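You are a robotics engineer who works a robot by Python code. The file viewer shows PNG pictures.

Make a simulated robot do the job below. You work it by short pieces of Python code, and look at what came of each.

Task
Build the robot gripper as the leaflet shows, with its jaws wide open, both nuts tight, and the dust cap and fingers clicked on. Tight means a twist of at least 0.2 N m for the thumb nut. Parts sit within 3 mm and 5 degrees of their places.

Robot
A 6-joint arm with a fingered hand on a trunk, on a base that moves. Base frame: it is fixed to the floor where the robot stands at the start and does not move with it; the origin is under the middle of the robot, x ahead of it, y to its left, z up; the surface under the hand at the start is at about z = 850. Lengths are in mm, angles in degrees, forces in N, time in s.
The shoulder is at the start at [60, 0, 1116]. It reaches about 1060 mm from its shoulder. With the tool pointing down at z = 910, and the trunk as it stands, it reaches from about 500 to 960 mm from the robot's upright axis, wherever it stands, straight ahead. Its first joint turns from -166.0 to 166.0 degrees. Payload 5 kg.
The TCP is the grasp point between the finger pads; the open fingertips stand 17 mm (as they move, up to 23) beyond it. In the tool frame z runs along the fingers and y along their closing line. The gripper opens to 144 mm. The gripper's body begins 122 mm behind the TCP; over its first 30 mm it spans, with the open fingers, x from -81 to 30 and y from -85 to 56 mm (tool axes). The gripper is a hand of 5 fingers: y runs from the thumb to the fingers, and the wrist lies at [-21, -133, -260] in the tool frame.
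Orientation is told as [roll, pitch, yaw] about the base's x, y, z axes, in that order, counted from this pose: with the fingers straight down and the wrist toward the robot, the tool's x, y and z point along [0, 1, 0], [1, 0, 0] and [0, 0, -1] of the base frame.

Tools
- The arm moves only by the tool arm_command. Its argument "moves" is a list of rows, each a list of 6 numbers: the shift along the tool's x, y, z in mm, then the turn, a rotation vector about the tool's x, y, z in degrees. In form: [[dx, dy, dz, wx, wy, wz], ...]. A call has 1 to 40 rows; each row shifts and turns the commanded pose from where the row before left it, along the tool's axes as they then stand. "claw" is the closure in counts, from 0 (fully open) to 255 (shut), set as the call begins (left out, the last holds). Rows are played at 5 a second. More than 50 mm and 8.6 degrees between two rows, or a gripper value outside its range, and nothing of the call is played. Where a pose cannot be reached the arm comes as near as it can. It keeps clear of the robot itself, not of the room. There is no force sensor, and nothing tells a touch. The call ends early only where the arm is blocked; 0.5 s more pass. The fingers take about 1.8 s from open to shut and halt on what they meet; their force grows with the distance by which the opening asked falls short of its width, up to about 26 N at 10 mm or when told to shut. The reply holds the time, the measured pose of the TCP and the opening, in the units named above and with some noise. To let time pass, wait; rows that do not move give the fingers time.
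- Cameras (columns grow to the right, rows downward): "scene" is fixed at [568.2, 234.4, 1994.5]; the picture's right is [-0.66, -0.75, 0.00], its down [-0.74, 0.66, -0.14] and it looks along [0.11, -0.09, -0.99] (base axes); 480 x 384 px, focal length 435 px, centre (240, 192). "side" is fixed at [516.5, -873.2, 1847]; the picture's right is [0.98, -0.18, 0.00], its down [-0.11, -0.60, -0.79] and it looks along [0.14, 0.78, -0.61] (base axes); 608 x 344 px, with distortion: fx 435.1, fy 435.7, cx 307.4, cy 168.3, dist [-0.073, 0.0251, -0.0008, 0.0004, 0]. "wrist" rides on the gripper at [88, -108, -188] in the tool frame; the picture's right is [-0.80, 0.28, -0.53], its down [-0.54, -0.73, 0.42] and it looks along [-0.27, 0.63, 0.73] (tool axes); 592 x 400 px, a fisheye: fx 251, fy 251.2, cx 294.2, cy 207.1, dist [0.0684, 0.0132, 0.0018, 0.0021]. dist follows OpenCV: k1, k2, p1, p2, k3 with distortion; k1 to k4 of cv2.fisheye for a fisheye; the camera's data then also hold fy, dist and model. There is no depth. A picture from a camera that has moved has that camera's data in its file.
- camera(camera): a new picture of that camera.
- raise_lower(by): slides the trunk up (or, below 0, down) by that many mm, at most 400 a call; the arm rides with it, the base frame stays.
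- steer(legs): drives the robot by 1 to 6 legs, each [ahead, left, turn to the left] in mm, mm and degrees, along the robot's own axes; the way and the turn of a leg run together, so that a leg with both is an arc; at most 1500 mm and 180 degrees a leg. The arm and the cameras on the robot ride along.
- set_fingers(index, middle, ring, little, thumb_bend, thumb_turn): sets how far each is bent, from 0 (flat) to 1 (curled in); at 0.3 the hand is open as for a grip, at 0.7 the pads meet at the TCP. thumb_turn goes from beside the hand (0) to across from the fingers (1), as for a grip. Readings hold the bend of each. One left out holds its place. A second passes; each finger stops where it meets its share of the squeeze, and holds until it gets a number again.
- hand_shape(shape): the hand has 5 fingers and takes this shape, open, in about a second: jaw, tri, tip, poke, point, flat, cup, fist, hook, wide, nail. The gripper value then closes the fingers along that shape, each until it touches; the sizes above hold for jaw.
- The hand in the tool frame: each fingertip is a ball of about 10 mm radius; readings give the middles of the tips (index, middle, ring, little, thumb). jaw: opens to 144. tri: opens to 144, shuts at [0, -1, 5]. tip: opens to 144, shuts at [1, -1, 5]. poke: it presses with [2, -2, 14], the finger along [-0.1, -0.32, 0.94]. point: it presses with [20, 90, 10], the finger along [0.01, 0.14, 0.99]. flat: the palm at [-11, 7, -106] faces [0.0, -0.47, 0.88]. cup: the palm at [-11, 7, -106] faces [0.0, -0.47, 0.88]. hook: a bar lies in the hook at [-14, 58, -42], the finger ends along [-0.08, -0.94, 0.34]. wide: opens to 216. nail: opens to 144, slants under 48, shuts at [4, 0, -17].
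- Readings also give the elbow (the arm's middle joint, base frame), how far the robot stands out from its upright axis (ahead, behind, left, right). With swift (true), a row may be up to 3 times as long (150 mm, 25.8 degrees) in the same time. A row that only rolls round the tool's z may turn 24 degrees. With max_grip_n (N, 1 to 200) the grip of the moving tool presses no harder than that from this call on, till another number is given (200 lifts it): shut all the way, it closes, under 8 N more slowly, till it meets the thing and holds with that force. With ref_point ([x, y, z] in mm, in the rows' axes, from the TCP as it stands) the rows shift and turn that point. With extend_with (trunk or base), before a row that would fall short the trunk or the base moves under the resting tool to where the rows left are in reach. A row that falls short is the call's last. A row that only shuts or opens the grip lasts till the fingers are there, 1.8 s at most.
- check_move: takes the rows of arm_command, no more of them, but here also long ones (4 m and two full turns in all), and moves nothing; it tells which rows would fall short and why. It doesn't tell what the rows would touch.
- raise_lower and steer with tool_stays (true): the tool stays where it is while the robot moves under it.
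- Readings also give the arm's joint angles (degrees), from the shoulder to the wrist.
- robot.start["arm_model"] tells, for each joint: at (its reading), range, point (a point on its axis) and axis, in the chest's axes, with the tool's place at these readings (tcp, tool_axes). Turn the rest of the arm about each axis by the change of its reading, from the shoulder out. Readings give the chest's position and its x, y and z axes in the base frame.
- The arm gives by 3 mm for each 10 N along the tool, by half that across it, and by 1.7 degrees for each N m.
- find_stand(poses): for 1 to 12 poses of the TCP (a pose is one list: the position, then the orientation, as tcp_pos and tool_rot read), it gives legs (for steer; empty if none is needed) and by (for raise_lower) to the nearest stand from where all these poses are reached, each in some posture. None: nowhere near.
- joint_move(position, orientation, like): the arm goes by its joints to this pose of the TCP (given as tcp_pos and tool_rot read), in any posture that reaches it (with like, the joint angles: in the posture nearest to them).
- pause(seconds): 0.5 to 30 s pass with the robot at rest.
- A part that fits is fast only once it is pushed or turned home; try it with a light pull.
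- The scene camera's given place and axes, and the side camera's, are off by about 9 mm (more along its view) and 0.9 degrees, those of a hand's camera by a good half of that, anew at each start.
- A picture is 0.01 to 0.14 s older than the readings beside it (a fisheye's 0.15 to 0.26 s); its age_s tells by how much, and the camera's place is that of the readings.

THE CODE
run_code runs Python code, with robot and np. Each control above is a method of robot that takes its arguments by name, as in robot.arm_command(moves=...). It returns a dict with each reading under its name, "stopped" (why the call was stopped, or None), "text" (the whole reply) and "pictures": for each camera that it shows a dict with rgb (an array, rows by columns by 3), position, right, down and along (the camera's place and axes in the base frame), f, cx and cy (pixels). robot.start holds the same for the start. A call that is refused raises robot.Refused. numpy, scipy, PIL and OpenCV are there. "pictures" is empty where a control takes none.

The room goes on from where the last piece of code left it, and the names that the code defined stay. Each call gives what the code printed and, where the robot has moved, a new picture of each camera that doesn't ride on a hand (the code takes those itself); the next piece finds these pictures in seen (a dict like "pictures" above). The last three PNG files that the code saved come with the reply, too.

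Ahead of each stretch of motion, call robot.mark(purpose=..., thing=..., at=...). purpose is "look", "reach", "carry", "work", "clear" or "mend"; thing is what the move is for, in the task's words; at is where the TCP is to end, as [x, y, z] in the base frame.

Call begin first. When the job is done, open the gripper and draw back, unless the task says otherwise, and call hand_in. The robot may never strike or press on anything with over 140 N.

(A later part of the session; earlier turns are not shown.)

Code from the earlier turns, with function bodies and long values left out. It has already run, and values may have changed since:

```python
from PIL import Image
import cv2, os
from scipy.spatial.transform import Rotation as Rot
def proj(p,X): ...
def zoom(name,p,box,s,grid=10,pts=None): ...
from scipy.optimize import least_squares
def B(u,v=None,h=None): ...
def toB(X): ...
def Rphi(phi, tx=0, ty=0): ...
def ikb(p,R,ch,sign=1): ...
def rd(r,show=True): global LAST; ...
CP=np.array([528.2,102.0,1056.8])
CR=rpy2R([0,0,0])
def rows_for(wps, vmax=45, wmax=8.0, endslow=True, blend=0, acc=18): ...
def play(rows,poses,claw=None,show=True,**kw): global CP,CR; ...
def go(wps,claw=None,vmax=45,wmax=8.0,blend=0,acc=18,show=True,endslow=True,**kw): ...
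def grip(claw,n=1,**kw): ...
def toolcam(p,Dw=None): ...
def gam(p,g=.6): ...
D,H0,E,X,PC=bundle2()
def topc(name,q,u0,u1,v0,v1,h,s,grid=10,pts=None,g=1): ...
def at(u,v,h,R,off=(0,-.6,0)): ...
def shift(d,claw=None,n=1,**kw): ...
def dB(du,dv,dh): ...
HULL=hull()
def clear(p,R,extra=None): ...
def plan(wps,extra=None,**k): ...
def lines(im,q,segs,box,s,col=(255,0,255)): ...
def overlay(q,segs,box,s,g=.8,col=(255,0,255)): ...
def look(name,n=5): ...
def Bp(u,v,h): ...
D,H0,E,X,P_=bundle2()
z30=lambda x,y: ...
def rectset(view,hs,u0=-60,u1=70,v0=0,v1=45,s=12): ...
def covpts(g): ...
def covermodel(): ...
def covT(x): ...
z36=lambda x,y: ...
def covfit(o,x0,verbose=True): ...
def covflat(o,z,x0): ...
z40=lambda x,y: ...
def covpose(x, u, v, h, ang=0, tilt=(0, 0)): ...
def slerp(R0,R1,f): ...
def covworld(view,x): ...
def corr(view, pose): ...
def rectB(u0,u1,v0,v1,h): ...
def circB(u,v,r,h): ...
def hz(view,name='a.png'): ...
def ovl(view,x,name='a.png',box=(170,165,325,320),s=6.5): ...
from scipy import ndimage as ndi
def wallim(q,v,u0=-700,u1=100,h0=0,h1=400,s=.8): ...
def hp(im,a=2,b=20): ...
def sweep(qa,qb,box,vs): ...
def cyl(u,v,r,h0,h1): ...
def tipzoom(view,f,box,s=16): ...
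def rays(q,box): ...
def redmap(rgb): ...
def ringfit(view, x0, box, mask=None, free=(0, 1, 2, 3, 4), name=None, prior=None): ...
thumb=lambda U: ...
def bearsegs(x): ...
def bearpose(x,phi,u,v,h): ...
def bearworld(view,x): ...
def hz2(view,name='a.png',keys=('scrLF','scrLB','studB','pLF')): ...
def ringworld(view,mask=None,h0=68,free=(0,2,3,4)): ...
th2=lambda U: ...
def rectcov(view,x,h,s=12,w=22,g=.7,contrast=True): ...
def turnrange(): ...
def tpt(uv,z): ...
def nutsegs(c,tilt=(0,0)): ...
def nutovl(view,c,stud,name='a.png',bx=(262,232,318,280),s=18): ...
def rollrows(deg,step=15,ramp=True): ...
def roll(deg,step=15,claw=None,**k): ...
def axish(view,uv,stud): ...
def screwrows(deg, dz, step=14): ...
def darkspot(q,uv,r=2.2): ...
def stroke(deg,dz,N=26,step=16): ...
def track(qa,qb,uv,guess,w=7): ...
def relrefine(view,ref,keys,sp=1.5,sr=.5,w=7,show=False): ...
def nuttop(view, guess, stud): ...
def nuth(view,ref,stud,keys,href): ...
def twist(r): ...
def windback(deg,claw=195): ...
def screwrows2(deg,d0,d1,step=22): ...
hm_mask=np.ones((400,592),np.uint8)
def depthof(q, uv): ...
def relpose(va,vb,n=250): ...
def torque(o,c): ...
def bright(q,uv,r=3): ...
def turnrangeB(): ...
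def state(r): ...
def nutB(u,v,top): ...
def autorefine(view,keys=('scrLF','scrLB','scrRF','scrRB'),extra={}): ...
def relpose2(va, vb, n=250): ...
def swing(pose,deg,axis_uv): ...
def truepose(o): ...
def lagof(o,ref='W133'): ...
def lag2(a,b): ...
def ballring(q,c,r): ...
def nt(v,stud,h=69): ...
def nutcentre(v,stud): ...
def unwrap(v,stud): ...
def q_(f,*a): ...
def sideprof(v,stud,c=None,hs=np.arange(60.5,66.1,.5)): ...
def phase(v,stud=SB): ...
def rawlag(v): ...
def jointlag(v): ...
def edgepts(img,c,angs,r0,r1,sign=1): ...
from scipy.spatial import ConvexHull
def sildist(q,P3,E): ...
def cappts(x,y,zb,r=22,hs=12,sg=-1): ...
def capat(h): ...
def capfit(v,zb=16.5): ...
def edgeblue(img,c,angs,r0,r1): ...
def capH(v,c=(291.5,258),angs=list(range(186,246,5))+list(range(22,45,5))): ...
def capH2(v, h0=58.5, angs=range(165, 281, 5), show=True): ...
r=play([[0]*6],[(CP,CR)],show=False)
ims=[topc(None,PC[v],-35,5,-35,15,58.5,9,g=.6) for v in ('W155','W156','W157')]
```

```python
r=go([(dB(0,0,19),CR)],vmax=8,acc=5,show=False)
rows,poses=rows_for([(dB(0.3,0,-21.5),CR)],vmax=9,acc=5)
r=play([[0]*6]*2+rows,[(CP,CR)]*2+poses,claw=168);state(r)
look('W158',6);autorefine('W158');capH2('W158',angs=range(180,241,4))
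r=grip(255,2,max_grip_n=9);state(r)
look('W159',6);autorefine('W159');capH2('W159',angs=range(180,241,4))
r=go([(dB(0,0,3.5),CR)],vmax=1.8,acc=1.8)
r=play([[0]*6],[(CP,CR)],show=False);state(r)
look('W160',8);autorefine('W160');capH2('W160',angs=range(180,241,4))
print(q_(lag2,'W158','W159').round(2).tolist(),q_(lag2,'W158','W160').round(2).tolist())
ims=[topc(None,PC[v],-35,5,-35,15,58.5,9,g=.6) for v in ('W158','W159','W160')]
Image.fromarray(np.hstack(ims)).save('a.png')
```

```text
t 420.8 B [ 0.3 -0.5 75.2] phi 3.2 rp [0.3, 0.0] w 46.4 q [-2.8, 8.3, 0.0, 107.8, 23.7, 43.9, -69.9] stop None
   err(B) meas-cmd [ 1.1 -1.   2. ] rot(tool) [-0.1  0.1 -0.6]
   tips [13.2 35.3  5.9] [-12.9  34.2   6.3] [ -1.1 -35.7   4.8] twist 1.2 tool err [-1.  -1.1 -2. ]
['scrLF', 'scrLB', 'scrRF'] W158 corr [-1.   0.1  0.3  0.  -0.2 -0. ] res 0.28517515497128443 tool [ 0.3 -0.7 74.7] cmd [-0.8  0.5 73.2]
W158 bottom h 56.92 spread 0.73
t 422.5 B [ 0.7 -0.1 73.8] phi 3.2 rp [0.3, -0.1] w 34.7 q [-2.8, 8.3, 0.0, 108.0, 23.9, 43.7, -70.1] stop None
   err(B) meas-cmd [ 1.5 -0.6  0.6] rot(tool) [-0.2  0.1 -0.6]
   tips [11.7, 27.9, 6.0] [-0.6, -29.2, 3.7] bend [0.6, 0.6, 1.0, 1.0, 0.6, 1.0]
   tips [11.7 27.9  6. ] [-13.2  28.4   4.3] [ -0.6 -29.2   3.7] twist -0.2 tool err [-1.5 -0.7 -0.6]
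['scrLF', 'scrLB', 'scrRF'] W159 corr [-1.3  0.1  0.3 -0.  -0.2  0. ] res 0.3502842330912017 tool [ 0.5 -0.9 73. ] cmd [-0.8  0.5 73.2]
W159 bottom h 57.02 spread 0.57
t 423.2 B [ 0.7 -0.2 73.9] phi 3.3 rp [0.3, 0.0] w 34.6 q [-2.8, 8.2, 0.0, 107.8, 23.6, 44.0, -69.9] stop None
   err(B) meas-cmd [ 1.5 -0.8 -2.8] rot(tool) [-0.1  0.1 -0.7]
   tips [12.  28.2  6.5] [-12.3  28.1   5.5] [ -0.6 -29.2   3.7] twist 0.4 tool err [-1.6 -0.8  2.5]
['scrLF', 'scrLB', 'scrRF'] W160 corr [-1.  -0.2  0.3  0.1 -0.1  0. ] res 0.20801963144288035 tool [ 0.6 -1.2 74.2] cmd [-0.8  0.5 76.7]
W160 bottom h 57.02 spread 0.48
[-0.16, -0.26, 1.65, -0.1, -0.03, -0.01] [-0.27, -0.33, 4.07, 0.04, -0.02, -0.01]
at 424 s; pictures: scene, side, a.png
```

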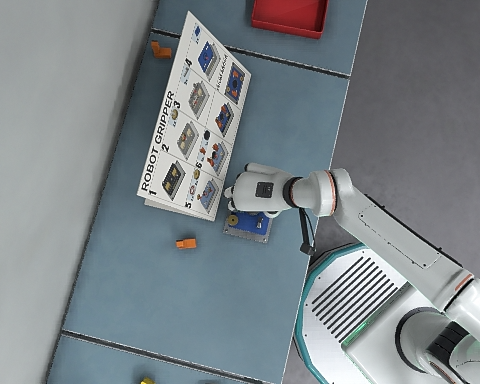

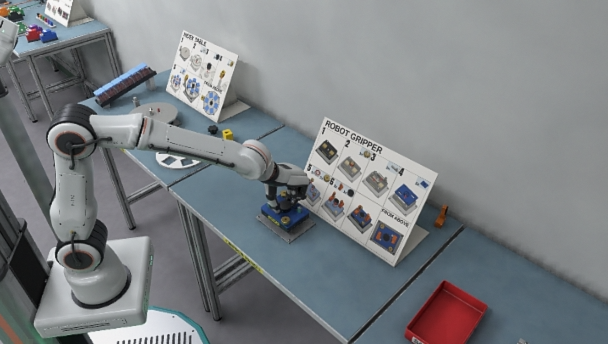

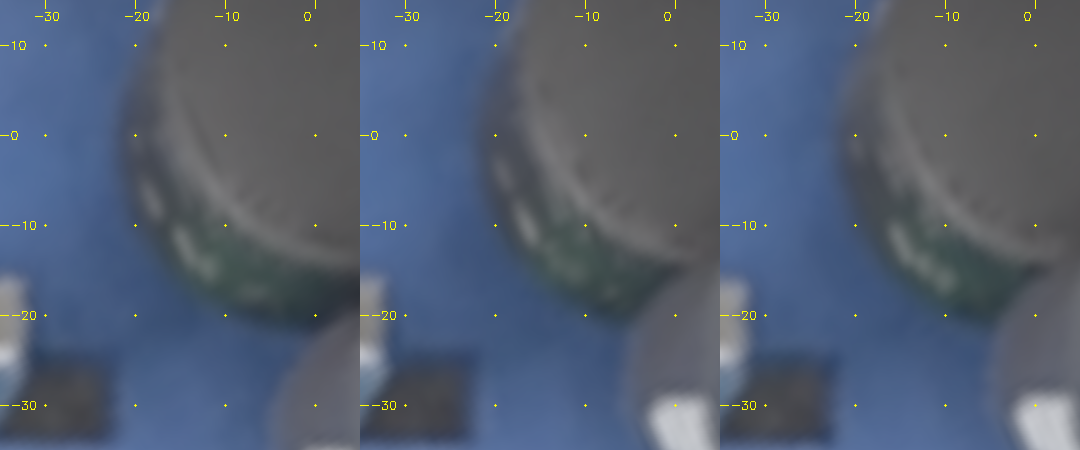

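```python
f1=toB(X['fin1top']);Pm=B(-130,145,30)
cands=[]
for v,q in PC.items():
    if not v.startswith('W'):continue
    c=proj(q,Pm);d=np.linalg.norm(q['position']-Pm)
    if 40<c[0]<550 and 40<c[1]<360 and hm_mask[int(c[1])-15:int(c[1])+15,int(c[0])-15:int(c[0])+15].min()>0:
        o=toB(q['position'])-toB(Pm);cands.append((round(d),v,round(np.degrees(np.arctan2(o[1],o[0]))),round(np.degrees(np.arctan2(o[2],np.hypot(o[0],o[1]))))))
cands.sort();print(cands[:60])
sel=[];
for c in cands:
    if all(abs((c[2]-s[2]+180)%360-180)>14 or abs(c[3]-s[3])>12 for s in sel):sel.append(c)
sel=sel[:8];print(sel);ims=[]
for d,v,_,_ in sel:
    q=PC[v];c=proj(q,Pm);x,y=int(c[0]),int(c[1]);im=zoom(None,gam(q,.8),(x-36,y-36,x+36,y+36),5).copy();cv2.putText(im,v,(5,350),0,.7,(255,255,255),2);ims.append(im)
while len(ims)<8:ims.append(ims[0]*0)
Image.fromarray(np.vstack([np.hstack(ims[:4]),np.hstack(ims[4:])])).save('a.png')
```

```text
[(237, 'W114', 57, 81), (237, 'W131', -175, 84), (238, 'W130', -173, 85), (239, 'W132', 76, 86), (241, 'W128', -146, 78), (256, 'W18', -37, 76), (270, 'W142', -118, 60), (271, 'W143', -118, 60), (272, 'W113', -118, 60), (273, 'W8', -94, 56), (275, 'W124', -116, 59), (275, 'W126', -117, 59), (275, 'W127', -116, 59), (276, 'W141', -115, 58), (277, 'W7', -94, 57), (284, 'W10', 134, 43), (284, 'W11', 134, 43), (284, 'W140', -111, 56), (289, 'W6', -95, 59), (301, 'W12', 134, 46), (301, 'W13', 134, 46), (309, 'W137', -97, 53), (311, 'W9', 134, 48), (315, 'W136', -97, 52), (317, 'W138', -95, 48), (317, 'W139', -95, 48), (324, 'W121', -90, 46), (324, 'W122', -91, 47), (324, 'W123', -91, 47), (325, 'W64', -79, 49), (328, 'W133', -87, 50), (329, 'W63', -79, 50), (329, 'W67', -85, 43), (330, 'W66', -85, 43), (333, 'W134', -87, 48), (334, 'W135', -87, 48), (337, 'W62',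 -80, 51), (340, 'W65', -85, 45), (353, 'W77', -80, 43), (358, 'W151', -81, 41), (359, 'W153', -81, 42), (359, 'W159', -81, 42), (359, 'W55', -71, 40), (360, 'W150', -81, 42), (360, 'W152', -81, 42), (360, 'W158', -81, 42), (360, 'W160', -81, 42), (361, 'W149', -81, 42), (364, 'W54', -71, 41), (366, 'W53', -71, 41), (370, 'W156', -81, 43), (370, 'W157', -81, 43), (370, 'W56', -84, 48), (371, 'W148', -81, 44), (371, 'W52', -70, 42), (374, 'W154', -81, 44), (374, 'W155', -81, 44), (375, 'W51', -71, 43), (379, 'W68', -88, 46), (384, 'W50', -71, 45)]
[(237, 'W114', 57, 81), (237, 'W131', -175, 84), (239, 'W132', 76, 86), (241, 'W128', -146, 78), (256, 'W18', -37, 76), (270, 'W142', -118, 60), (273, 'W8', -94, 56), (284, 'W10', 134, 43)]
at 424 s; pictures: a.png
```

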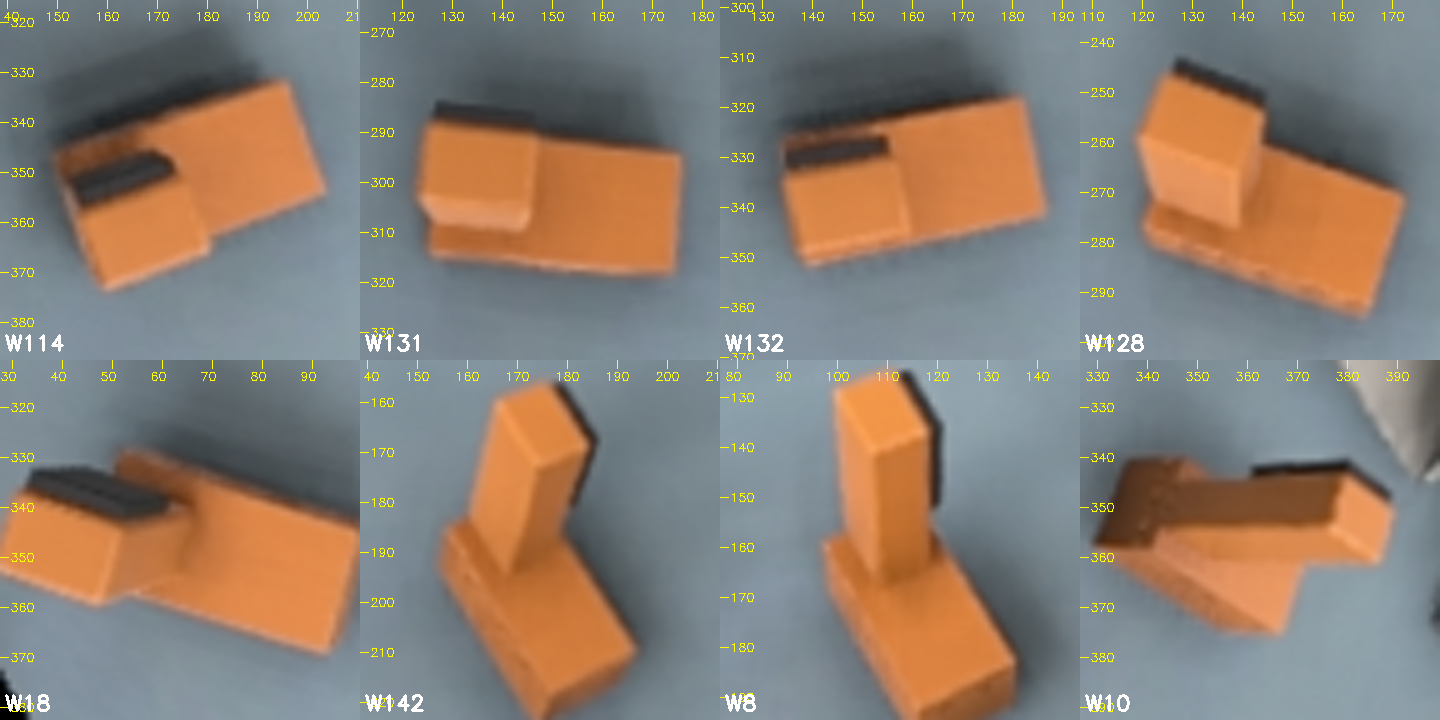

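```python
from skimage import measure as _m if False else None
```

```text
Traceback (most recent call last):
  File "code229", line 1
    from skimage import measure as _m if False else None
                                      ^^
SyntaxError: invalid syntax
at 424 s; pictures: none, as the robot has not moved
```

```python
def boxp(a0,a1,b0,b1,h0,h1):return np.array([(a,b,h) for a in(a0,a1) for b in(b0,b1) for h in(h0,h1)],float)
def finboxes(d):
    w,L1,L2,Hb,t,s,H,a0=d
    return [boxp(-w,w,-L1,L2,0,Hb),boxp(a0-t,a0+t,-s,s,Hb-1,H)]
def orange_contour(q,c,rad=60,thr=None,dark=75):
    x,y=int(c[0]),int(c[1]);x0,y0=max(x-rad,0),max(y-rad,0);im=q['rgb'][y0:y+rad,x0:x+rad].astype(np.float32);S=4
    im=cv2.resize(im,None,fx=S,fy=S,interpolation=cv2.INTER_CUBIC)
    g=(im[...,0]-im[...,2])
    m=(g>(thr or 45)).astype(np.uint8);n,lab,st,ce=cv2.connectedComponentsWithStats(m)
    k=1+np.argmin([np.hypot(*(ce[i]/S+[x0,y0]-c))+(1e3 if st[i,4]<1500 else 0) for i in range(1,n)])
    m=ndi.binary_fill_holes(lab==k).astype(np.uint8)
    C=max(cv2.findContours(m,cv2.RETR_EXTERNAL,cv2.CHAIN_APPROX_NONE)[0],key=len)[:,0].astype(float)
    ms=ndi.gaussian_filter(m.astype(float),4);gy,gx=np.gradient(ms);out=[]
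    for px,py in C[::5]:
        nn=-np.array([gx[int(py),int(px)],gy[int(py),int(px)]]);nn/=np.linalg.norm(nn)+1e-9
        ts=np.arange(-12,12.1,.5);xs=px+ts*nn[0];ys=py+ts*nn[1]
        if xs.min()<0 or ys.min()<0 or xs.max()>m.shape[1]-1 or ys.max()>m.shape[0]-1:continue
        pr=ndi.map_coordinates(g,[ys,xs],order=1);lum=ndi.map_coordinates(im.mean(2),[ys,xs],order=1)
        if lum[-8:].min()<dark:continue
        mid=(pr[:6].mean()+pr[-6:].mean())/2;i=np.argmax(pr<mid)
        if i==0:continue
        t=ts[i-1]+.5*(pr[i-1]-mid)/(pr[i-1]-pr[i]);out.append(((px+t*nn[0]+.5)/S-.5+x0,(py+t*nn[1]+.5)/S-.5+y0))
    return np.array(out)
def usd(q,Ps,E):return np.min([sildist(q,P,E) for P in Ps],0)
def finB(d,u,v,h,ang):
    M=Rot.from_euler('z',ang,degrees=True).as_matrix();return [B(P@M.T+[u,v,h]) for P in finboxes(d)]
vs=['W114','W131','W132','W128','W142','W143','W8','W10','W126','W138','W122','W160']
Es={}
for v in vs:
    if v in('W114','W131','W132','W128'):q_(autorefine,v)
    Es[v]=orange_contour(PC[v],proj(PC[v],Pm))
def res(x):
    d=x[:8];u,v_,ang=x[8:11];out=[]
    for i,v in enumerate(vs):
        sh=x[11+2*i:13+2*i];out.append(usd(PC[v],finB(d,u,v_,0.5,ang),Es[v]-sh)/.3);out.append(sh/.6*3)
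    return np.concatenate(out)
x0=np.r_[11,36,9,16,6,9,66,0,-136,155,17,np.zeros(2*len(vs))]
s=least_squares(res,x0,loss='soft_l1');FD=s.x[:8];F1=s.x[8:11];print('dims w,L1,L2,Hb,t,s,H,a0',FD.round(2).tolist(),'pose',F1.round(2).tolist());print(s.x[11:].round(1).reshape(-1,2).tolist())
def boxsegs(P):return [P[[0,2,6,4,0]],P[[1,3,7,5,1]]]+[P[[i,i+1]] for i in(0,2,4,6)]
ims=[]
for v in vs[:8]:
    q=PC[v];c=proj(q,Pm);x,y=int(c[0]),int(c[1]);box=(x-36,y-36,x+36,y+36)
    im=zoom(None,gam(q,.8),box,5,pts=Es[v]).copy();ims.append(lines(im,q,sum([boxsegs(P) for P in finB(FD,F1[0],F1[1],.5,F1[2])],[]),np.array(box),5,(0,255,255)))
Image.fromarray(np.vstack([np.hstack(ims[:4]),np.hstack(ims[4:])])).save('a.png')
```

```text
dims w,L1,L2,Hb,t,s,H,a0 [10.79, 35.28, 8.02, 18.19, 5.79, 8.05, 62.29, 0.43] pose [-134.98, 154.54, 19.0]
[[0.2, 0.0], [0.1, 0.5], [-0.4, -0.9], [0.1, 1.1], [0.2, 0.3], [-0.1, 0.5], [1.9, 1.7], [0.2, -1.7], [-0.3, -0.3], [-0.2, -0.0], [-0.2, 0.0], [-0.4, 0.2]]
at 424 s; pictures: a.png
```

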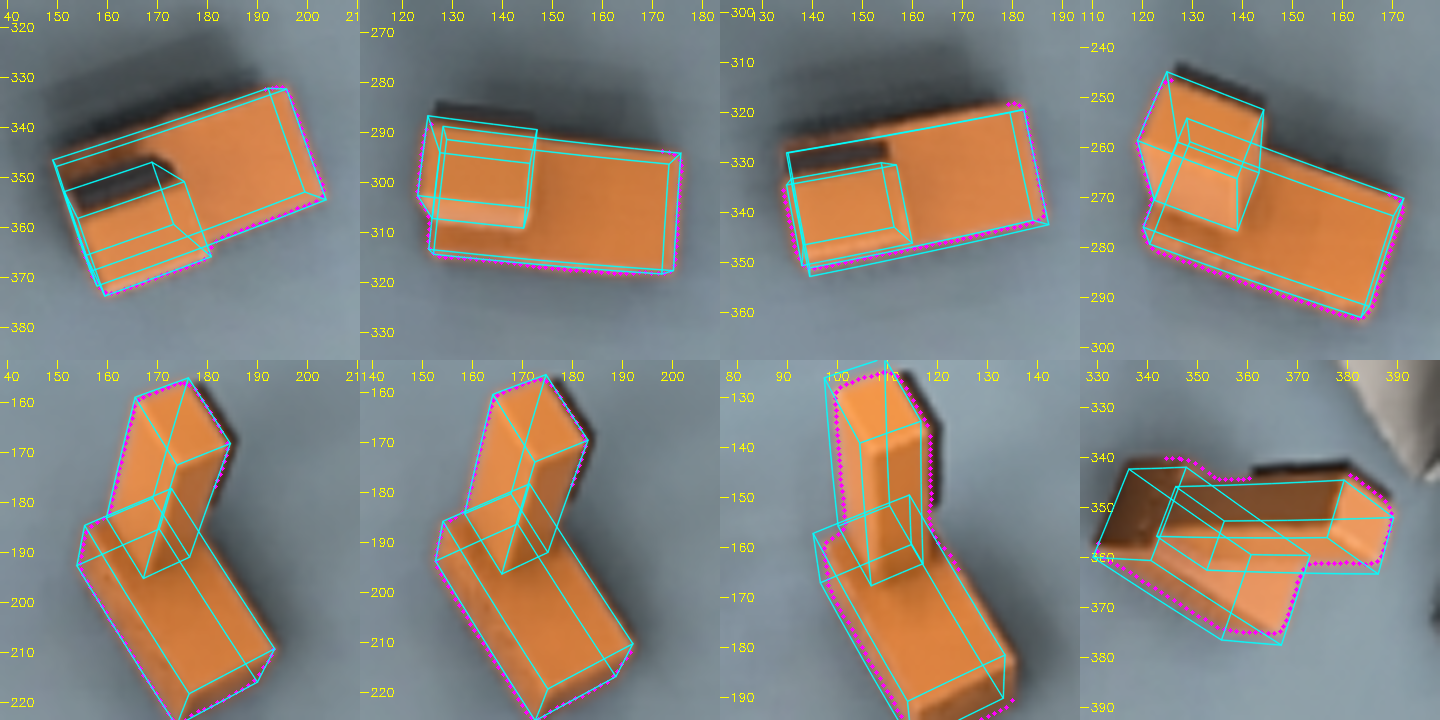

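```python
print(HULL.round().astype(int).tolist())
def boxdist(Q,lo,hi):return np.linalg.norm(np.maximum(np.maximum(lo-Q,Q-hi),0),axis=1)
def clearfin(p,R,u,v,h,ang,H=None):
    H=HULL if H is None else H
    Q=toB(p+H[:,:3]@R.T);M=Rot.from_euler('z',ang,degrees=True).as_matrix();L=(Q-[u,v,h])@M
    d=boxdist(L,np.array([-6,-8,18]),np.array([9.5,8,62.5]))-H[:,3];return d.min().round(1),H[d.argmin()]
def finpt(F,a,b):
    an=np.radians(F[2]);return F[0]+a*np.cos(an)-b*np.sin(an),F[1]+a*np.sin(an)+b*np.cos(an)
g1=finpt(F1,0,-28);R1=Rphi(F1[2]-90);print(g1)
for h in (18,40,60,90):
    p,R=at(g1[0],g1[1],h,R1);print(h,clear(p,R),clearfin(p,R,F1[0],F1[1],.5,F1[2]))
CH=np.array(LAST['chest position'])
print(ikb(*at(g1[0],g1[1],18,R1),CH),ikb(*at(-42,-28,72,Rphi(-90)),CH))
p,R=at(42,28,72,Rphi(-90));print('placing 2',clear(p,R),clearfin(p,R,-42,0,56,0),clearfin(p,R,42,0,56,180))
# pegs again
ims=[]
for v in ('W148','W154','W143','W133'):
    q=PC[v];im=topc(None,q,-60,-24,-44,-8,71,10,g=.8,pts=[(-49,-30.5),(-35,-30.5),(-49,-22.5),(-35,-22.5)]);ims.append(im)
Image.fromarray(np.hstack(ims)).save('a.png')
```

```text
[[0, 18, 5, 11], [2, 23, -4, 11], [3, 29, -13, 11], [5, 34, -22, 11], [6, 40, -31, 11], [8, 45, -40, 11], [8, 45, -40, 14], [9, 44, -50, 14], [10, 43, -59, 14], [12, 42, -69, 14], [13, 41, -78, 14], [14, 40, -88, 14], [-14, 46, -45, 14], [-14, 45, -61, 14], [-14, 43, -76, 14], [-14, 42, -92, 14], [-14, 46, -42, 13], [-13, 31, -40, 13], [-11, 15, -37, 13], [-10, 0, -35, 13], [-38, 44, -45, 14], [-38, 43, -61, 14], [-38, 41, -76, 14], [-38, 40, -92, 14], [-38, 44, -42, 13], [-37, 29, -40, 13], [-35, 15, -37, 13], [-34, 0, -35, 13], [-64, 38, -45, 14], [-64, 37, -61, 14], [-64, 35, -76, 14], [-64, 34, -92, 14], [-64, 38, -42, 13], [-63, 25, -40, 13], [-61, 13, -37, 13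], [-60, 0, -35, 13], [10, 34, -98, 22], [8, 20, -109, 22], [6, 6, -120, 22], [4, -8, -132, 22], [3, -22, -143, 22], [1, -36, -154, 22], [-1, -50, -165, 22], [-15, 34, -98, 22], [-16, 20, -109, 22], [-16, 6, -120, 22], [-17, -8, -132, 22], [-17, -22, -143, 22], [-18, -36, -154, 22], [-18, -50, -165, 22], [-40, 34, -98, 22], [-39, 20, -109, 22], [-39, 6, -120, 22], [-38, -8, -132, 22], [-37, -22, -143, 22], [-37, -36, -154, 22], [-36, -50, -165, 22], [-60, 34, -98, 22], [-58, 20, -109, 22], [-57, 6, -120, 22], [-55, -8, -132, 22], [-53, -22, -143, 22], [-52, -36, -154, 22], [-50, -50, -165, 22], [0, -20, 4, 13], [0, -25, -6, 13], [0, -30, -16, 13], [0, -35, -25, 13], [0, -40, -35, 13], [0, -45, -45, 13], [0, -45, -45, 24], [1, -47, -61, 24], [2, -49, -77, 24], [2, -51, -93, 24], [3, -53, -109, 24], [4, -55, -125, 24], [-21, -70, -175, 48], [-21, -86, -196, 48], [-21, -102, -218, 48], [-21, -117, -239, 48], [-21, -133, -260, 48], [88, -108, -188, 24], [94, -122, -202, 24], [100, -135, -215, 24], [88, -108, -195, 12], [73, -104, -195, 12], [59, -101, -195, 12], [44, -97, -195, 12], [30, -94, -195, 12], [15, -90, -195, 12]]
(np.float64(-125.86669564745098), np.float64(128.06113486432355))
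18 (np.float64(6.532626253128463), np.float64(206.14864726557326), array([-14.,  46., -45.]), array([ 100., -135., -215.])) (np.float64(11.5), array([  0., -20.,   4.,  13.]))
40 (np.float64(7.599593224979042), np.float64(206.14864726557326), array([-14.,  46., -45.]), array([ 100., -135., -215.])) (np.float64(11.0), array([ 0., 18.,  5., 11.]))
60 (np.float64(12.735249883173768), np.float64(206.14864726557326), array([-14.,  46., -45.]), array([ 100., -135., -215.])) (np.float64(11.0), array([ 0., 18.,  5., 11.]))
90 (np.float64(16.83420631612433), np.float64(206.14864726557326), array([  8.,  45., -40.]), array([ 100., -135., -215.])) (np.float64(20.1), array([ 0., 18.,  5., 11.]))
(array([-37. ,  30.6,  85.3, -61.2,  70. ,  74.2]), np.float64(8.803188933374845e-12)) (array([-29.3,  10.5, 105.8, -63. ,  78. ,  80.3]), np.float64(6.036322343325264e-13))
placing 2 (np.float64(74.5917304529723), np.float64(257.0), array([  0., -20.,   4.]), array([ 100., -135., -215.])) (np.float64(12.1), array([  0., -45., -45.,  24.])) (np.float64(-13.0), array([-34.,   0., -35.,  13.]))
at 424 s; pictures: a.png
```

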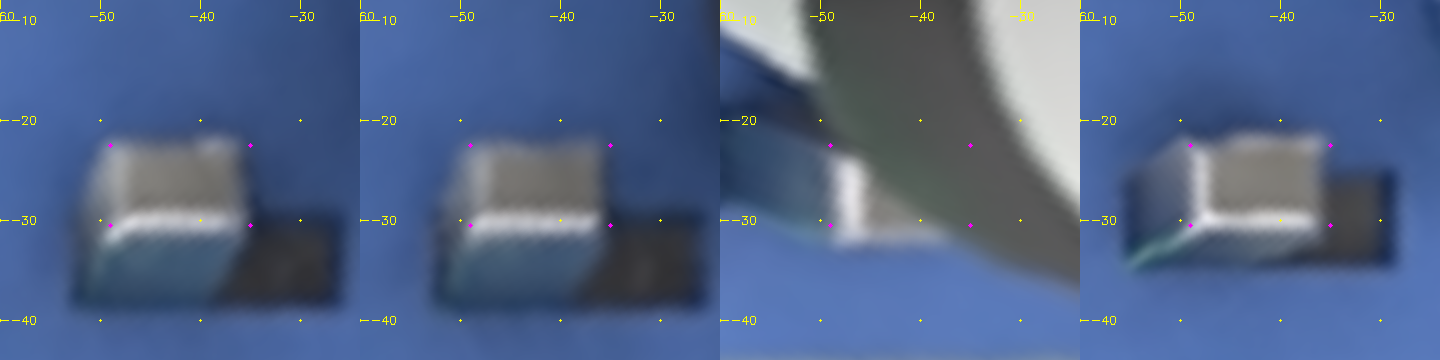

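```python
HTIP=HULL.copy()
def seg(a,b,r,n=4):return [list(np.array(a)+(np.array(b)-np.array(a))*t)+[r] for t in np.linspace(0,1,n)]
def hulltri(y=22):
    H=[]
    for x in (12.5,-12.5):H+=seg((x,y,5.5),(x,38+y*.45,-40),11,6)+seg((x,38+y*.45,-40),(x,40,-90),14)
    for x,xt in((-38,-35),(-62,-51)):H+=seg((x,38,-92),(x,19,-50),13)+seg((x,19,-50),(xt,-7,-63),12)+seg((xt,-7,-63),(xt,-10,-82),12,2)
    H+=seg((0,-y-2,4),(0,-35-y*.5,-45),13,6)
    return np.vstack([H,HTIP[36:64],HTIP[70:]])
HULL=hulltri(35)
bl1=finpt(F1,1.6,0)
robot.mark(purpose='clear',thing='dust cap',at=B(0,0,105).tolist())
r=play([[0]*6],[(CP,CR)],claw=168,show=False) if False else None
w0=(dB(0,0,30),CR.copy());w1=at(-100,70,112,Rphi(-48));w2=at(bl1[0],bl1[1],92,R1)
rows,poses=plan([w0,w1,w2],blend=14)
print([clearfin(p,R,F1[0],F1[1],.5,F1[2])[0] for p,R in poses[-5:]])
p,R=at(bl1[0],bl1[1],50.5,R1);HULL=hulltri(26);print(clear(p,R))
```

```text
12 rows; leaflet 7 at row 10 [-12.5  53.8 -40. ] wall 179 at row 11 [ 100. -135. -215.]
   every row is in reach
fingertips at the last pose, as now bent (base frame): [[706.0, 315.0, 938.0], [692.0, 295.0, 939.0], [651.0, 297.0, 1037.0], [639.0, 284.0, 1045.0], [653.0, 338.0, 940.0]]
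[np.float64(66.8), np.float64(47.3), np.float64(31.5), np.float64(26.9), np.float64(25.1)]
(np.float64(14.591333260588002), np.float64(179.15346957832102), array([-12.5,  46.5, -56.7]), array([ 100., -135., -215.]))
at 424 s; pictures: scene, side
```

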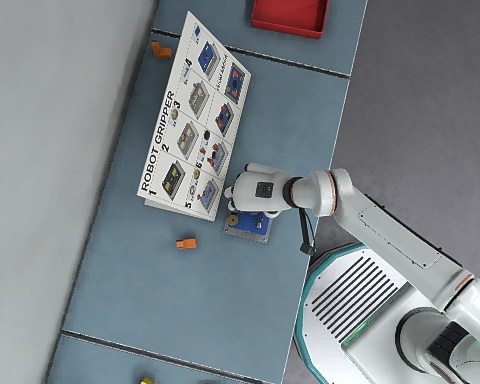

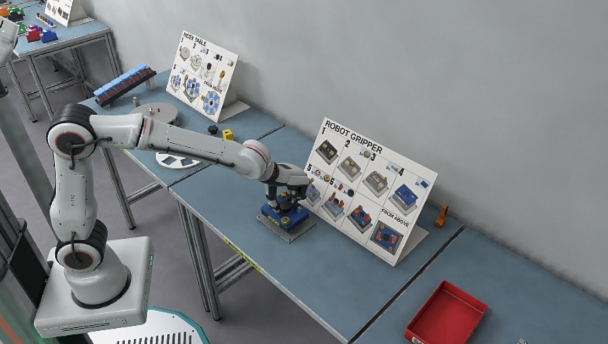

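```python
HULL=hulltri(35)
w0=(dB(0,0,30),CR.copy());w1=at(-135,75,110,Rphi(-52));w2=at(bl1[0],bl1[1],90,R1,off=(0,7,0))
rows,poses=plan([w0,w1,w2],blend=14)
robot.mark(purpose='reach',thing='finger',at=B(bl1[0],bl1[1],50.5).tolist())
r=play([[0]*6]+rows+[[0]*6],[(CP,CR)]+poses+[poses[-1]],claw=168);state(r)
look('W161',8);autorefine('W161')
q=PC['W161'];c=proj(q,Pm);x,y=int(c[0]),int(c[1]);box=(x-50,y-50,x+50,y+50)
im=zoom(None,gam(q,.8),box,8).copy();im=lines(im,q,sum([boxsegs(P) for P in finB(FD,F1[0],F1[1],.5,F1[2])],[]),np.array(box),8,(0,255,255))
Image.fromarray(im).save('a.png');Image.fromarray(np.clip(gam(q,.8)['rgb'],0,255).astype(np.uint8)).save('b.png')
```

```text
12 rows; leaflet 15 at row 11 [-12.5  53.8 -40. ] wall 182 at row 11 [ 100. -135. -215.]
   every row is in reach
fingertips at the last pose, as now bent (base frame): [[700.0, 319.0, 936.0], [686.0, 300.0, 937.0], [645.0, 301.0, 1035.0], [633.0, 288.0, 1043.0], [647.0, 343.0, 938.0]]
t 427.8 B [-139.8  151.2   90.9] phi -70.7 rp [0.0, -0.3] w 46.6 q [-38.3, 30.9, 0.0, 74.2, -61.9, 80.9, 63.5] stop None
   err(B) meas-cmd [ 0.3 -1.6  0.9] rot(tool) [-0.3  0.  -0.3]
   tips [13.3 34.4  6.1] [-12.1  35.    6. ] [ -0.2 -36.    4.8] twist 0.8 tool err [-1.6 -0.2 -0.9]
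['scrLF'] W161 corr [ 0.6  0.4 -0.4 -0.2  0.3 -0. ] res 0.2334277315272857 tool [-139.5  149.1   91.1] cmd [-140.1  152.8   90. ]
at 428 s; pictures: scene, side, a.png, b.png
```

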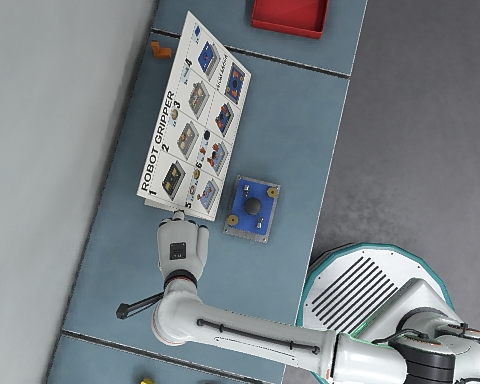

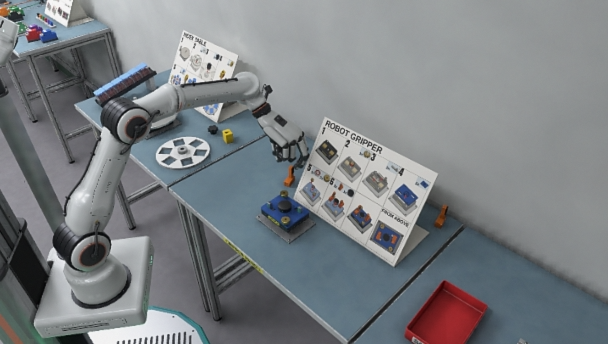

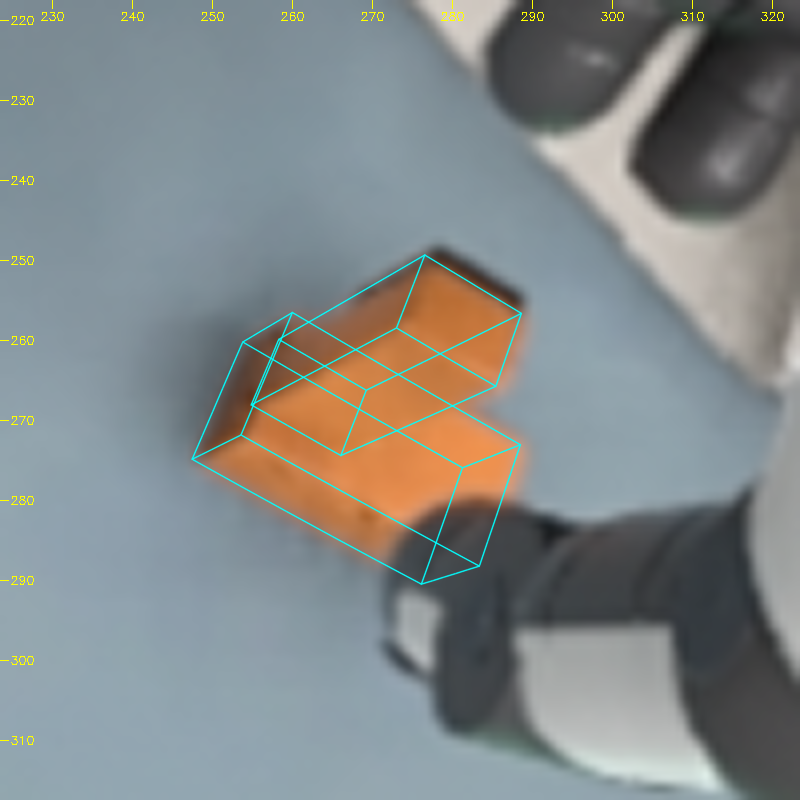

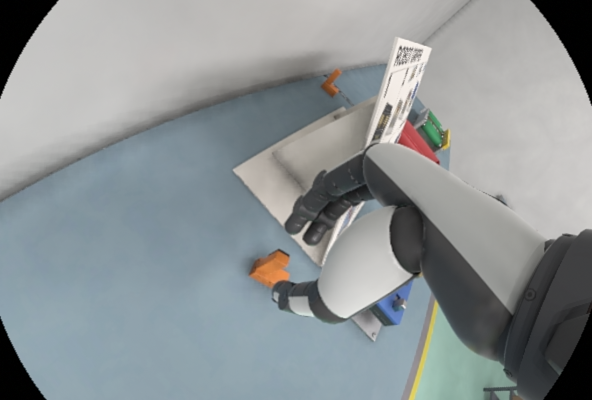

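```python
q=PC['W161'];E=orange_contour(q,proj(q,Pm),dark=85)
s=least_squares(lambda x:usd(q,finB(FD,x[0],x[1],.5,x[2]),E)/.3,F1,loss='soft_l1');F1b=s.x;print(F1b,np.median(np.abs(s.fun))*.3,len(E))
F1b[2]=(F1b[2]+F1[2])/2
R1=Rphi(F1b[2]-90);bl1=finpt(F1b,1.6,0)
t1=corr('W161',at(bl1[0],bl1[1],78,R1,off=(0,-1.5,0)));t2=corr('W161',at(bl1[0],bl1[1],50.5,R1,off=(0,-1.5,0)))
r=go([t1,t2],claw=200,vmax=14,acc=6,blend=4);r=play([[0]*6],[(CP,CR)],show=False);state(r)
look('W162',6);q=PC['W162']
Image.fromarray(zoom(None,gam(q,.8),(240,210,340,310),8)).save('a.png')
# pose of the part in the tool frame
def finT(x):
    # x: blade axis at the foot's bottom (x,y,z) in the tool frame, and a small turn; part's a-axis = sa*tool y, b = sa*tool x
    Rm=Rot.from_rotvec(np.radians(x[3:6])).as_matrix()@np.array([[0,SA,0],[SA,0,0],[0,0,-1.]])
    return np.array(x[:3]),Rm
def finTpts(x):
    o,Rm=finT(x);return [P@Rm.T+o for P in finboxes(FD)]
SA=1
E=orange_contour(q,(275,262),dark=85);qT=toolcam(q)
s=least_squares(lambda x:np.r_[usd(qT,finTpts(np.r_[x[:2],50,0,0,x[2]]),E)/.3],[0,-3,0],loss='soft_l1');print(s.x,np.median(np.abs(s.fun))*.3,len(E))
```

```text
[-134.5  153.2   19.2] 0.13880984072051206 65
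t 429.4 B [-132.   157.4   51.3] phi -70.5 rp [0.4, 0.1] w 30.1 q [-37.3, 33.0, 0.0, 76.5, -60.6, 75.3, 67.9] stop None
   err(B) meas-cmd [ 0.1 -0.5  1.9] rot(tool) [-0.1  0.1 -0.6]
   tips [12.8 25.6  6.1] [-12.   25.8   6.1] [  0.1 -27.    4.2] twist 0.3 tool err [-0.4 -0.1 -2. ]
[-1.  -3.5 -0.6] 0.17508756443731957 43
at 430 s; pictures: scene, side, a.png
```

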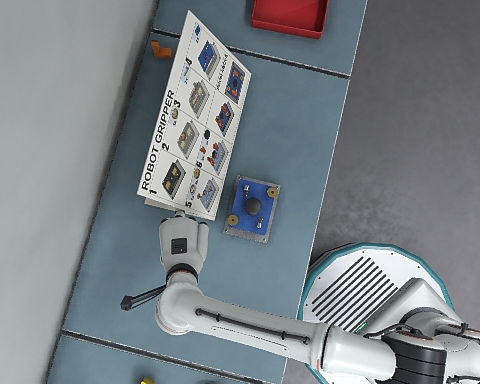

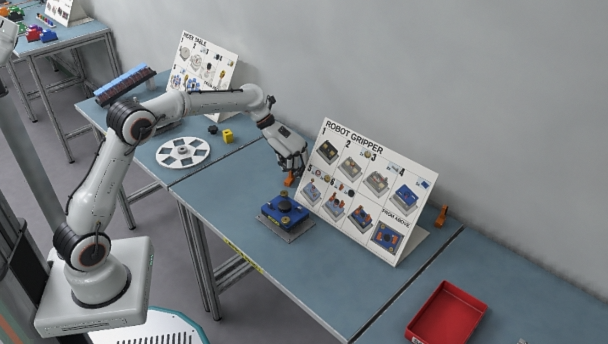

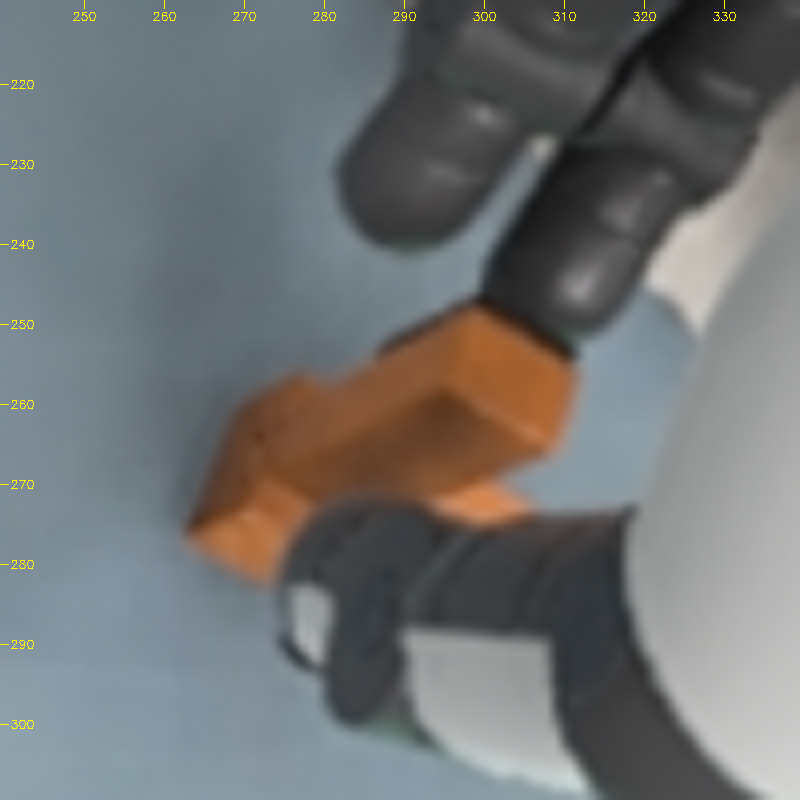

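```python
r=shift((-1.1,-1.8,0),claw=255,n=4,max_grip_n=10);state(r)
look('W163',6)
robot.mark(purpose='carry',thing='finger',at=B(-42,0,106).tolist())
def lift(ds):
    p=CP.copy();rows=[];poses=[]
    for d in ds:
        p=p+np.array([0,0,d]);rows.append([*(CR.T@np.array([0,0,d])).round(4).tolist(),0,0,0]);poses.append((p.copy(),CR))
    return play(rows,poses)
r=lift((1.5,3,6,10,8,3));state(r)
look('W164',8)
def fitT(v,x0,pri=(3,3,1.,3,3,3),dark=85):
    q=PC[v];qT=toolcam(q);E=orange_contour(q,proj(qT,finT(x0)[0]+[0,0,-20]),dark=dark)
    s=least_squares(lambda x:np.r_[usd(qT,finTpts(x),E)/.3,(x-x0)/np.array(pri)],x0,loss='soft_l1');J=s.jac;sd=np.sqrt(np.diag(np.linalg.inv(J.T@J)))
    print(v,s.x.round(2).tolist(),'sd',sd.round(2).tolist(),'res %.2f'%(np.median(np.abs(s.fun))*.3),len(E))
    box=(245,225,335,305);im=zoom(None,gam(q,.7),box,8,pts=E).copy();im=lines(im,qT,sum([boxsegs(P) for P in finTpts(s.x)],[]),np.array(box),8,(0,255,255))
    return s.x,im
x0=np.array([0,-1.7,50,0,0,-.6]);xa,i1=fitT('W163',x0);xb,i2=fitT('W164',x0)
Image.fromarray(np.hstack([i1,i2])).save('a.png')
```

```text
t 430.9 B [-133.8  157.1   50.8] phi -70.5 rp [0.4, 0.1] w 9.0 q [-37.5, 32.7, 0.0, 77.0, -60.7, 75.3, 68.1] stop None
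   err(B) meas-cmd [-0.3  0.9  1.4] rot(tool) [-0.1  0.1 -0.6]
   tips [12.7, 14.2, 5.8] [0.1, -16.5, 3.9]
   tips [12.7 14.2  5.8] [-11.8  13.    6.2] [  0.1 -16.5   3.9] twist 0.3 tool err [ 0.9  0.  -1.4]
t 432.6 B [-133.9  156.7   83. ] phi -70.5 rp [0.5, 0.1] w 8.7 q [-37.5, 31.5, 0.0, 74.3, -60.9, 79.0, 64.1] stop None
   err(B) meas-cmd [-0.3  0.4  2.1] rot(tool) [-0.1  0.2 -0.6]
   tips [12.  13.6  6.3] [-11.5  14.4   5.6] [  0.4 -16.3   4.2] twist -0.2 tool err [ 0.5 -0.2 -2.1]
W163 [0.3, -3.3, 50.04, -0.58, -0.04, -6.43] sd [0.52, 0.41, 0.98, 0.68, 0.55, 1.68] res 0.20 25
W164 [0.39, -1.9, 50.11, 0.51, 0.62, -1.05] sd [0.32, 0.4, 0.92, 0.45, 0.34, 0.62] res 0.13 55
at 433 s; pictures: scene, side, a.png
```

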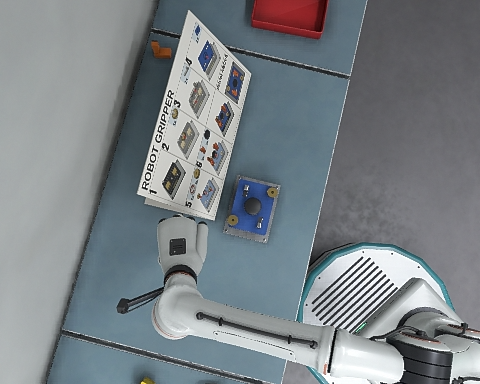

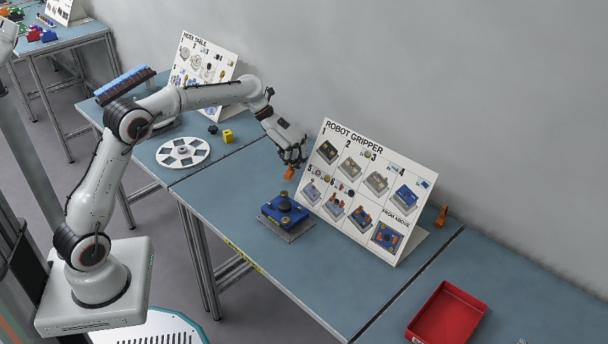

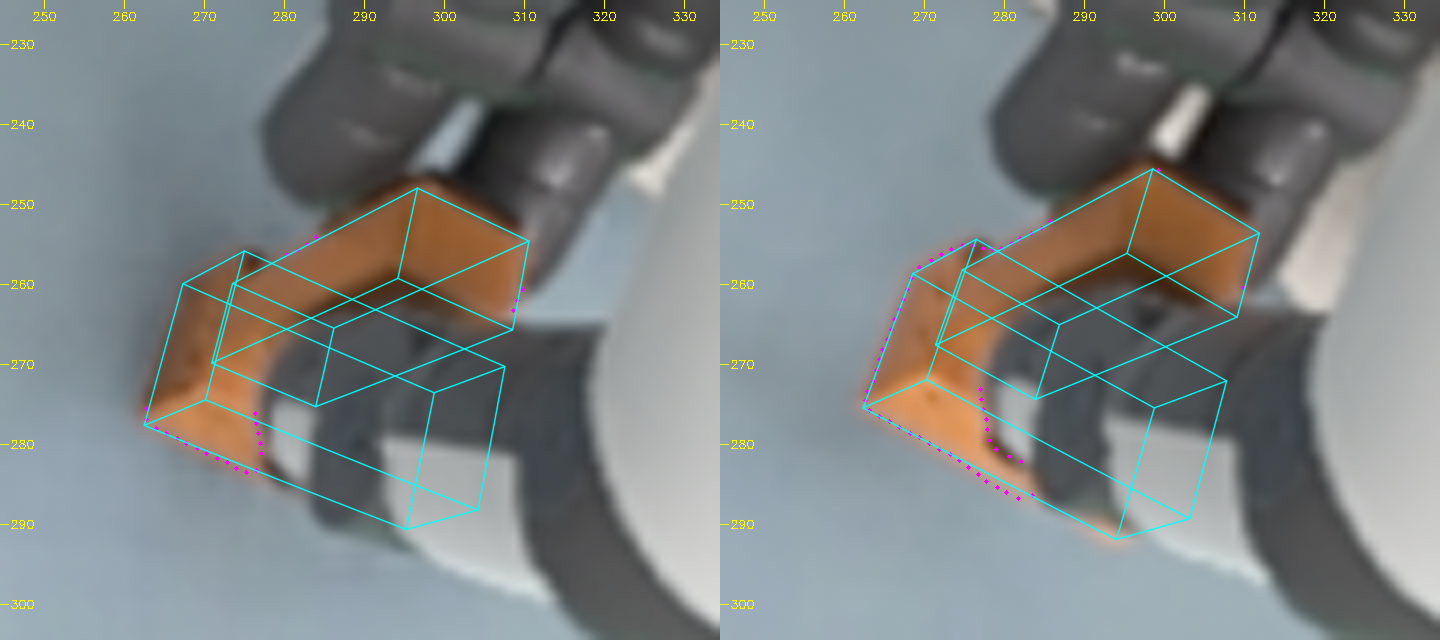

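```python
def model_edges(q,Ps,occ,half=2.5):
    # points on the model's outline, outside the occluding polygon, moved along their normals to the orange edge in the picture
    g=q['rgb'][...,0]-q['rgb'][...,2];out=[]
    Hs=[proj(q,P) for P in Ps]
    for i,uv in enumerate(Hs):
        H=ConvexHull(uv);V=uv[H.vertices]
        for a,b in zip(V,np.roll(V,-1,0)):
            L=np.linalg.norm(b-a);d=(b-a)/L;n=np.array([d[1],-d[0]])
            for t in np.arange(1.8,L-1.8,1.):
                p=a+d*t
                if any(sildist(q,P,p[None])[0]<2 for j,P in enumerate(Ps) if j!=i):continue
                if any(cv2.pointPolygonTest(np.array(o,np.float32),(float(p[0]),float(p[1])),False)>=0 for o in occ):continue
                ts=np.arange(-half,half+.01,.1);S=p+np.outer(ts,n);pr=ndi.map_coordinates(g,[S[:,1],S[:,0]],order=3)
                hi,lo=pr[:8].mean(),pr[-8:].mean()
                if hi-lo<25:continue
                mid=(hi+lo)/2;k=np.argmax(pr<mid)
                if k>0:out.append(p+n*(ts[k-1]+.1*(pr[k-1]-mid)/(pr[k-1]-pr[k])))
    return np.array(out)
def fitT2(v,x0,occ,pri=(3,3,.7,2,2,3),box=(245,225,335,305)):
    q=PC[v];qT=toolcam(q);x=np.array(x0,float)
    for it in range(3):
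        E=model_edges(qT,finTpts(x),occ)
        s=least_squares(lambda y:np.r_[usd(qT,finTpts(y),E)/.3,(y-x0)/np.array(pri)],x,loss='soft_l1');x=s.x
    J=s.jac;C=np.linalg.inv(J.T@J);sd=np.sqrt(np.diag(C));o,Rm=finT(x)
    print(v,x.round(2).tolist(),'sd',sd.round(2).tolist(),'res %.2f'%(np.median(np.abs(s.fun))*.3),len(E),'socket mouth',(o+Rm@[0,-26.5,0]).round(2).tolist())
    im=zoom(None,gam(q,.7),box,8,pts=E).copy();im=lines(im,qT,sum([boxsegs(P) for P in finTpts(x)],[]),np.array(box),8,(0,255,255))
    return x,im
occ1=[[(279,279),(280,284),(288,290),(288,287),(296,290),(330,300),(330,262),(285,260)]]
occ1=[[(281,283),(282,287),(290,291),(290,286),(297,288),(298,296),(330,300),(330,262),(285,260)]]
x0=np.array([0.3,-1.9,50,0,0,-.6]);xa,i1=fitT2('W163',x0,occ1+[[(274,278),(274,300),(300,300),(300,278)]]);xb,i2=fitT2('W164',x0,occ1)
Image.fromarray(np.hstack([i1,i2])).save('a.png')
```

```text
W163 [0.53, -3.65, 49.73, 0.2, 0.09, -2.57] sd [0.25, 0.3, 0.7, 0.22, 0.2, 0.72] res 0.07 68 socket mouth [-25.94, -2.46, 49.78]
W164 [0.89, -2.44, 49.25, 0.83, 0.26, 1.87] sd [0.34, 0.4, 0.96, 0.3, 0.23, 0.34] res 0.11 88 socket mouth [-25.6, -3.31, 49.36]
at 433 s; pictures: a.png
```

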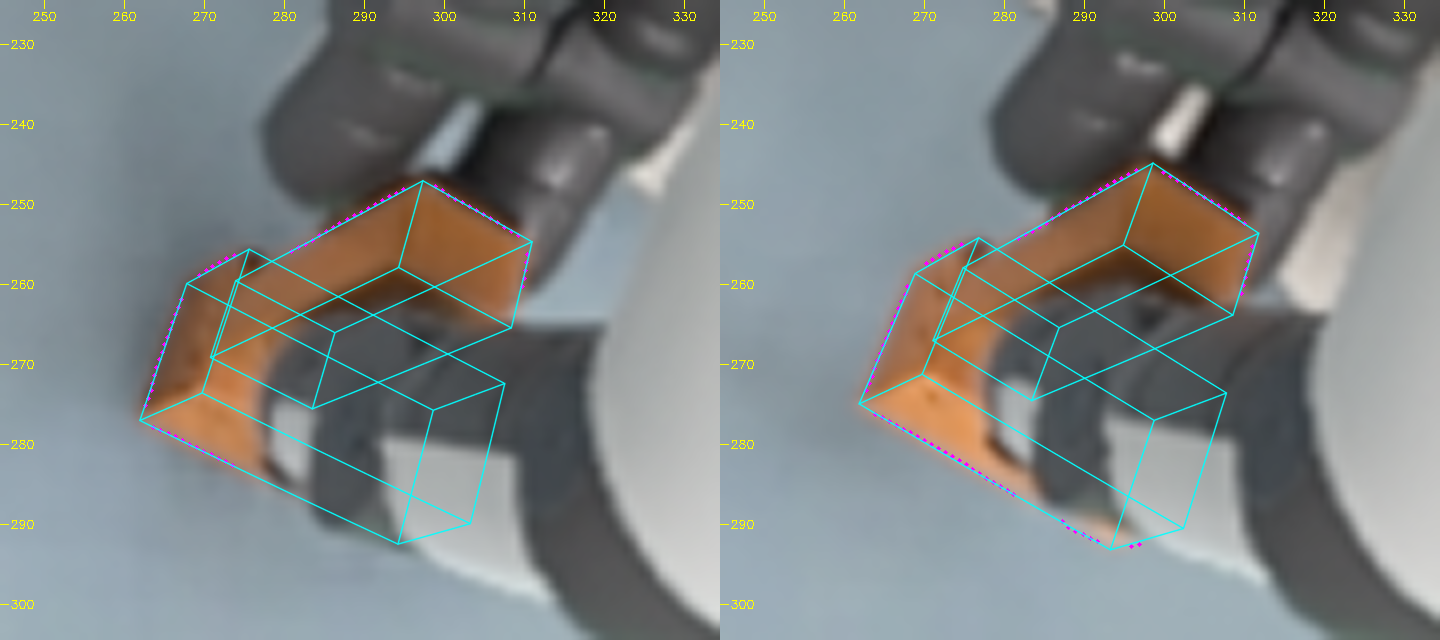

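```python
def pegviews(c,n=8):
    out=[]
    for v,q in PC.items():
        if not v.startswith('W') or not v[1:].isdigit() or int(v[1:])<72:continue
        P=B(np.array([(c[0]+a,c[1]+b,71) for a in(-10,10) for b in(-7,7)]));uv=proj(q,P)
        if uv.min()<8 or uv[:,0].max()>584 or uv[:,1].max()>392:continue
        if min(hm_mask[int(y),int(x)] for x,y in uv)==0:continue
        o=toB(q['position'])-[c[0],c[1],71];out.append((round(np.linalg.norm(o)),v,round(np.degrees(np.arctan2(o[1],o[0]))),round(np.degrees(np.arctan2(o[2],np.hypot(o[0],o[1]))))))
    out.sort();sel=[]
    for x in out:
        if all(abs((x[2]-s[2]+180)%360-180)>16 or abs(x[3]-s[3])>10 for s in sel):sel.append(x)
    return sel[:n]
rowsI=[]
for c in ((-42,-26.5),(42,26.5)):
    sel=pegviews(c);print(sel);ims=[]
    for d,v,_,_ in sel:
        q_(autorefine,v)
        im=topc(None,PC[v],c[0]-15,c[0]+15,c[1]-11,c[1]+11,71,12,grid=0,g=.8,pts=[(c[0]+a,c[1]+b) for a in(-7,7) for b in(-4,4)]);cv2.putText(im,v,(4,16),0,.5,(255,255,0),1);ims.append(im)
    while len(ims)<8:ims.append(ims[0]*0)
    rowsI+=[np.hstack(ims[:4]),np.hstack(ims[4:])]
Image.fromarray(np.vstack(rowsI)).save('a.png')
```

```text
[(211, 'W117', -93, 67), (220, 'W77', -117, 64), (227, 'W103', -13, 60), (227, 'W133', -153, 67), (234, 'W96', -91, 56), (265, 'W95', -62, 47), (269, 'W72', -128, 40), (386, 'W164', 135, 33)]
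[(210, 'W106', -64, 68), (211, 'W80', 72, 67), (219, 'W88', 39, 64), (255, 'W120', -124, 50), (348, 'W72', -134, 30)]
at 433 s; pictures: a.png
```

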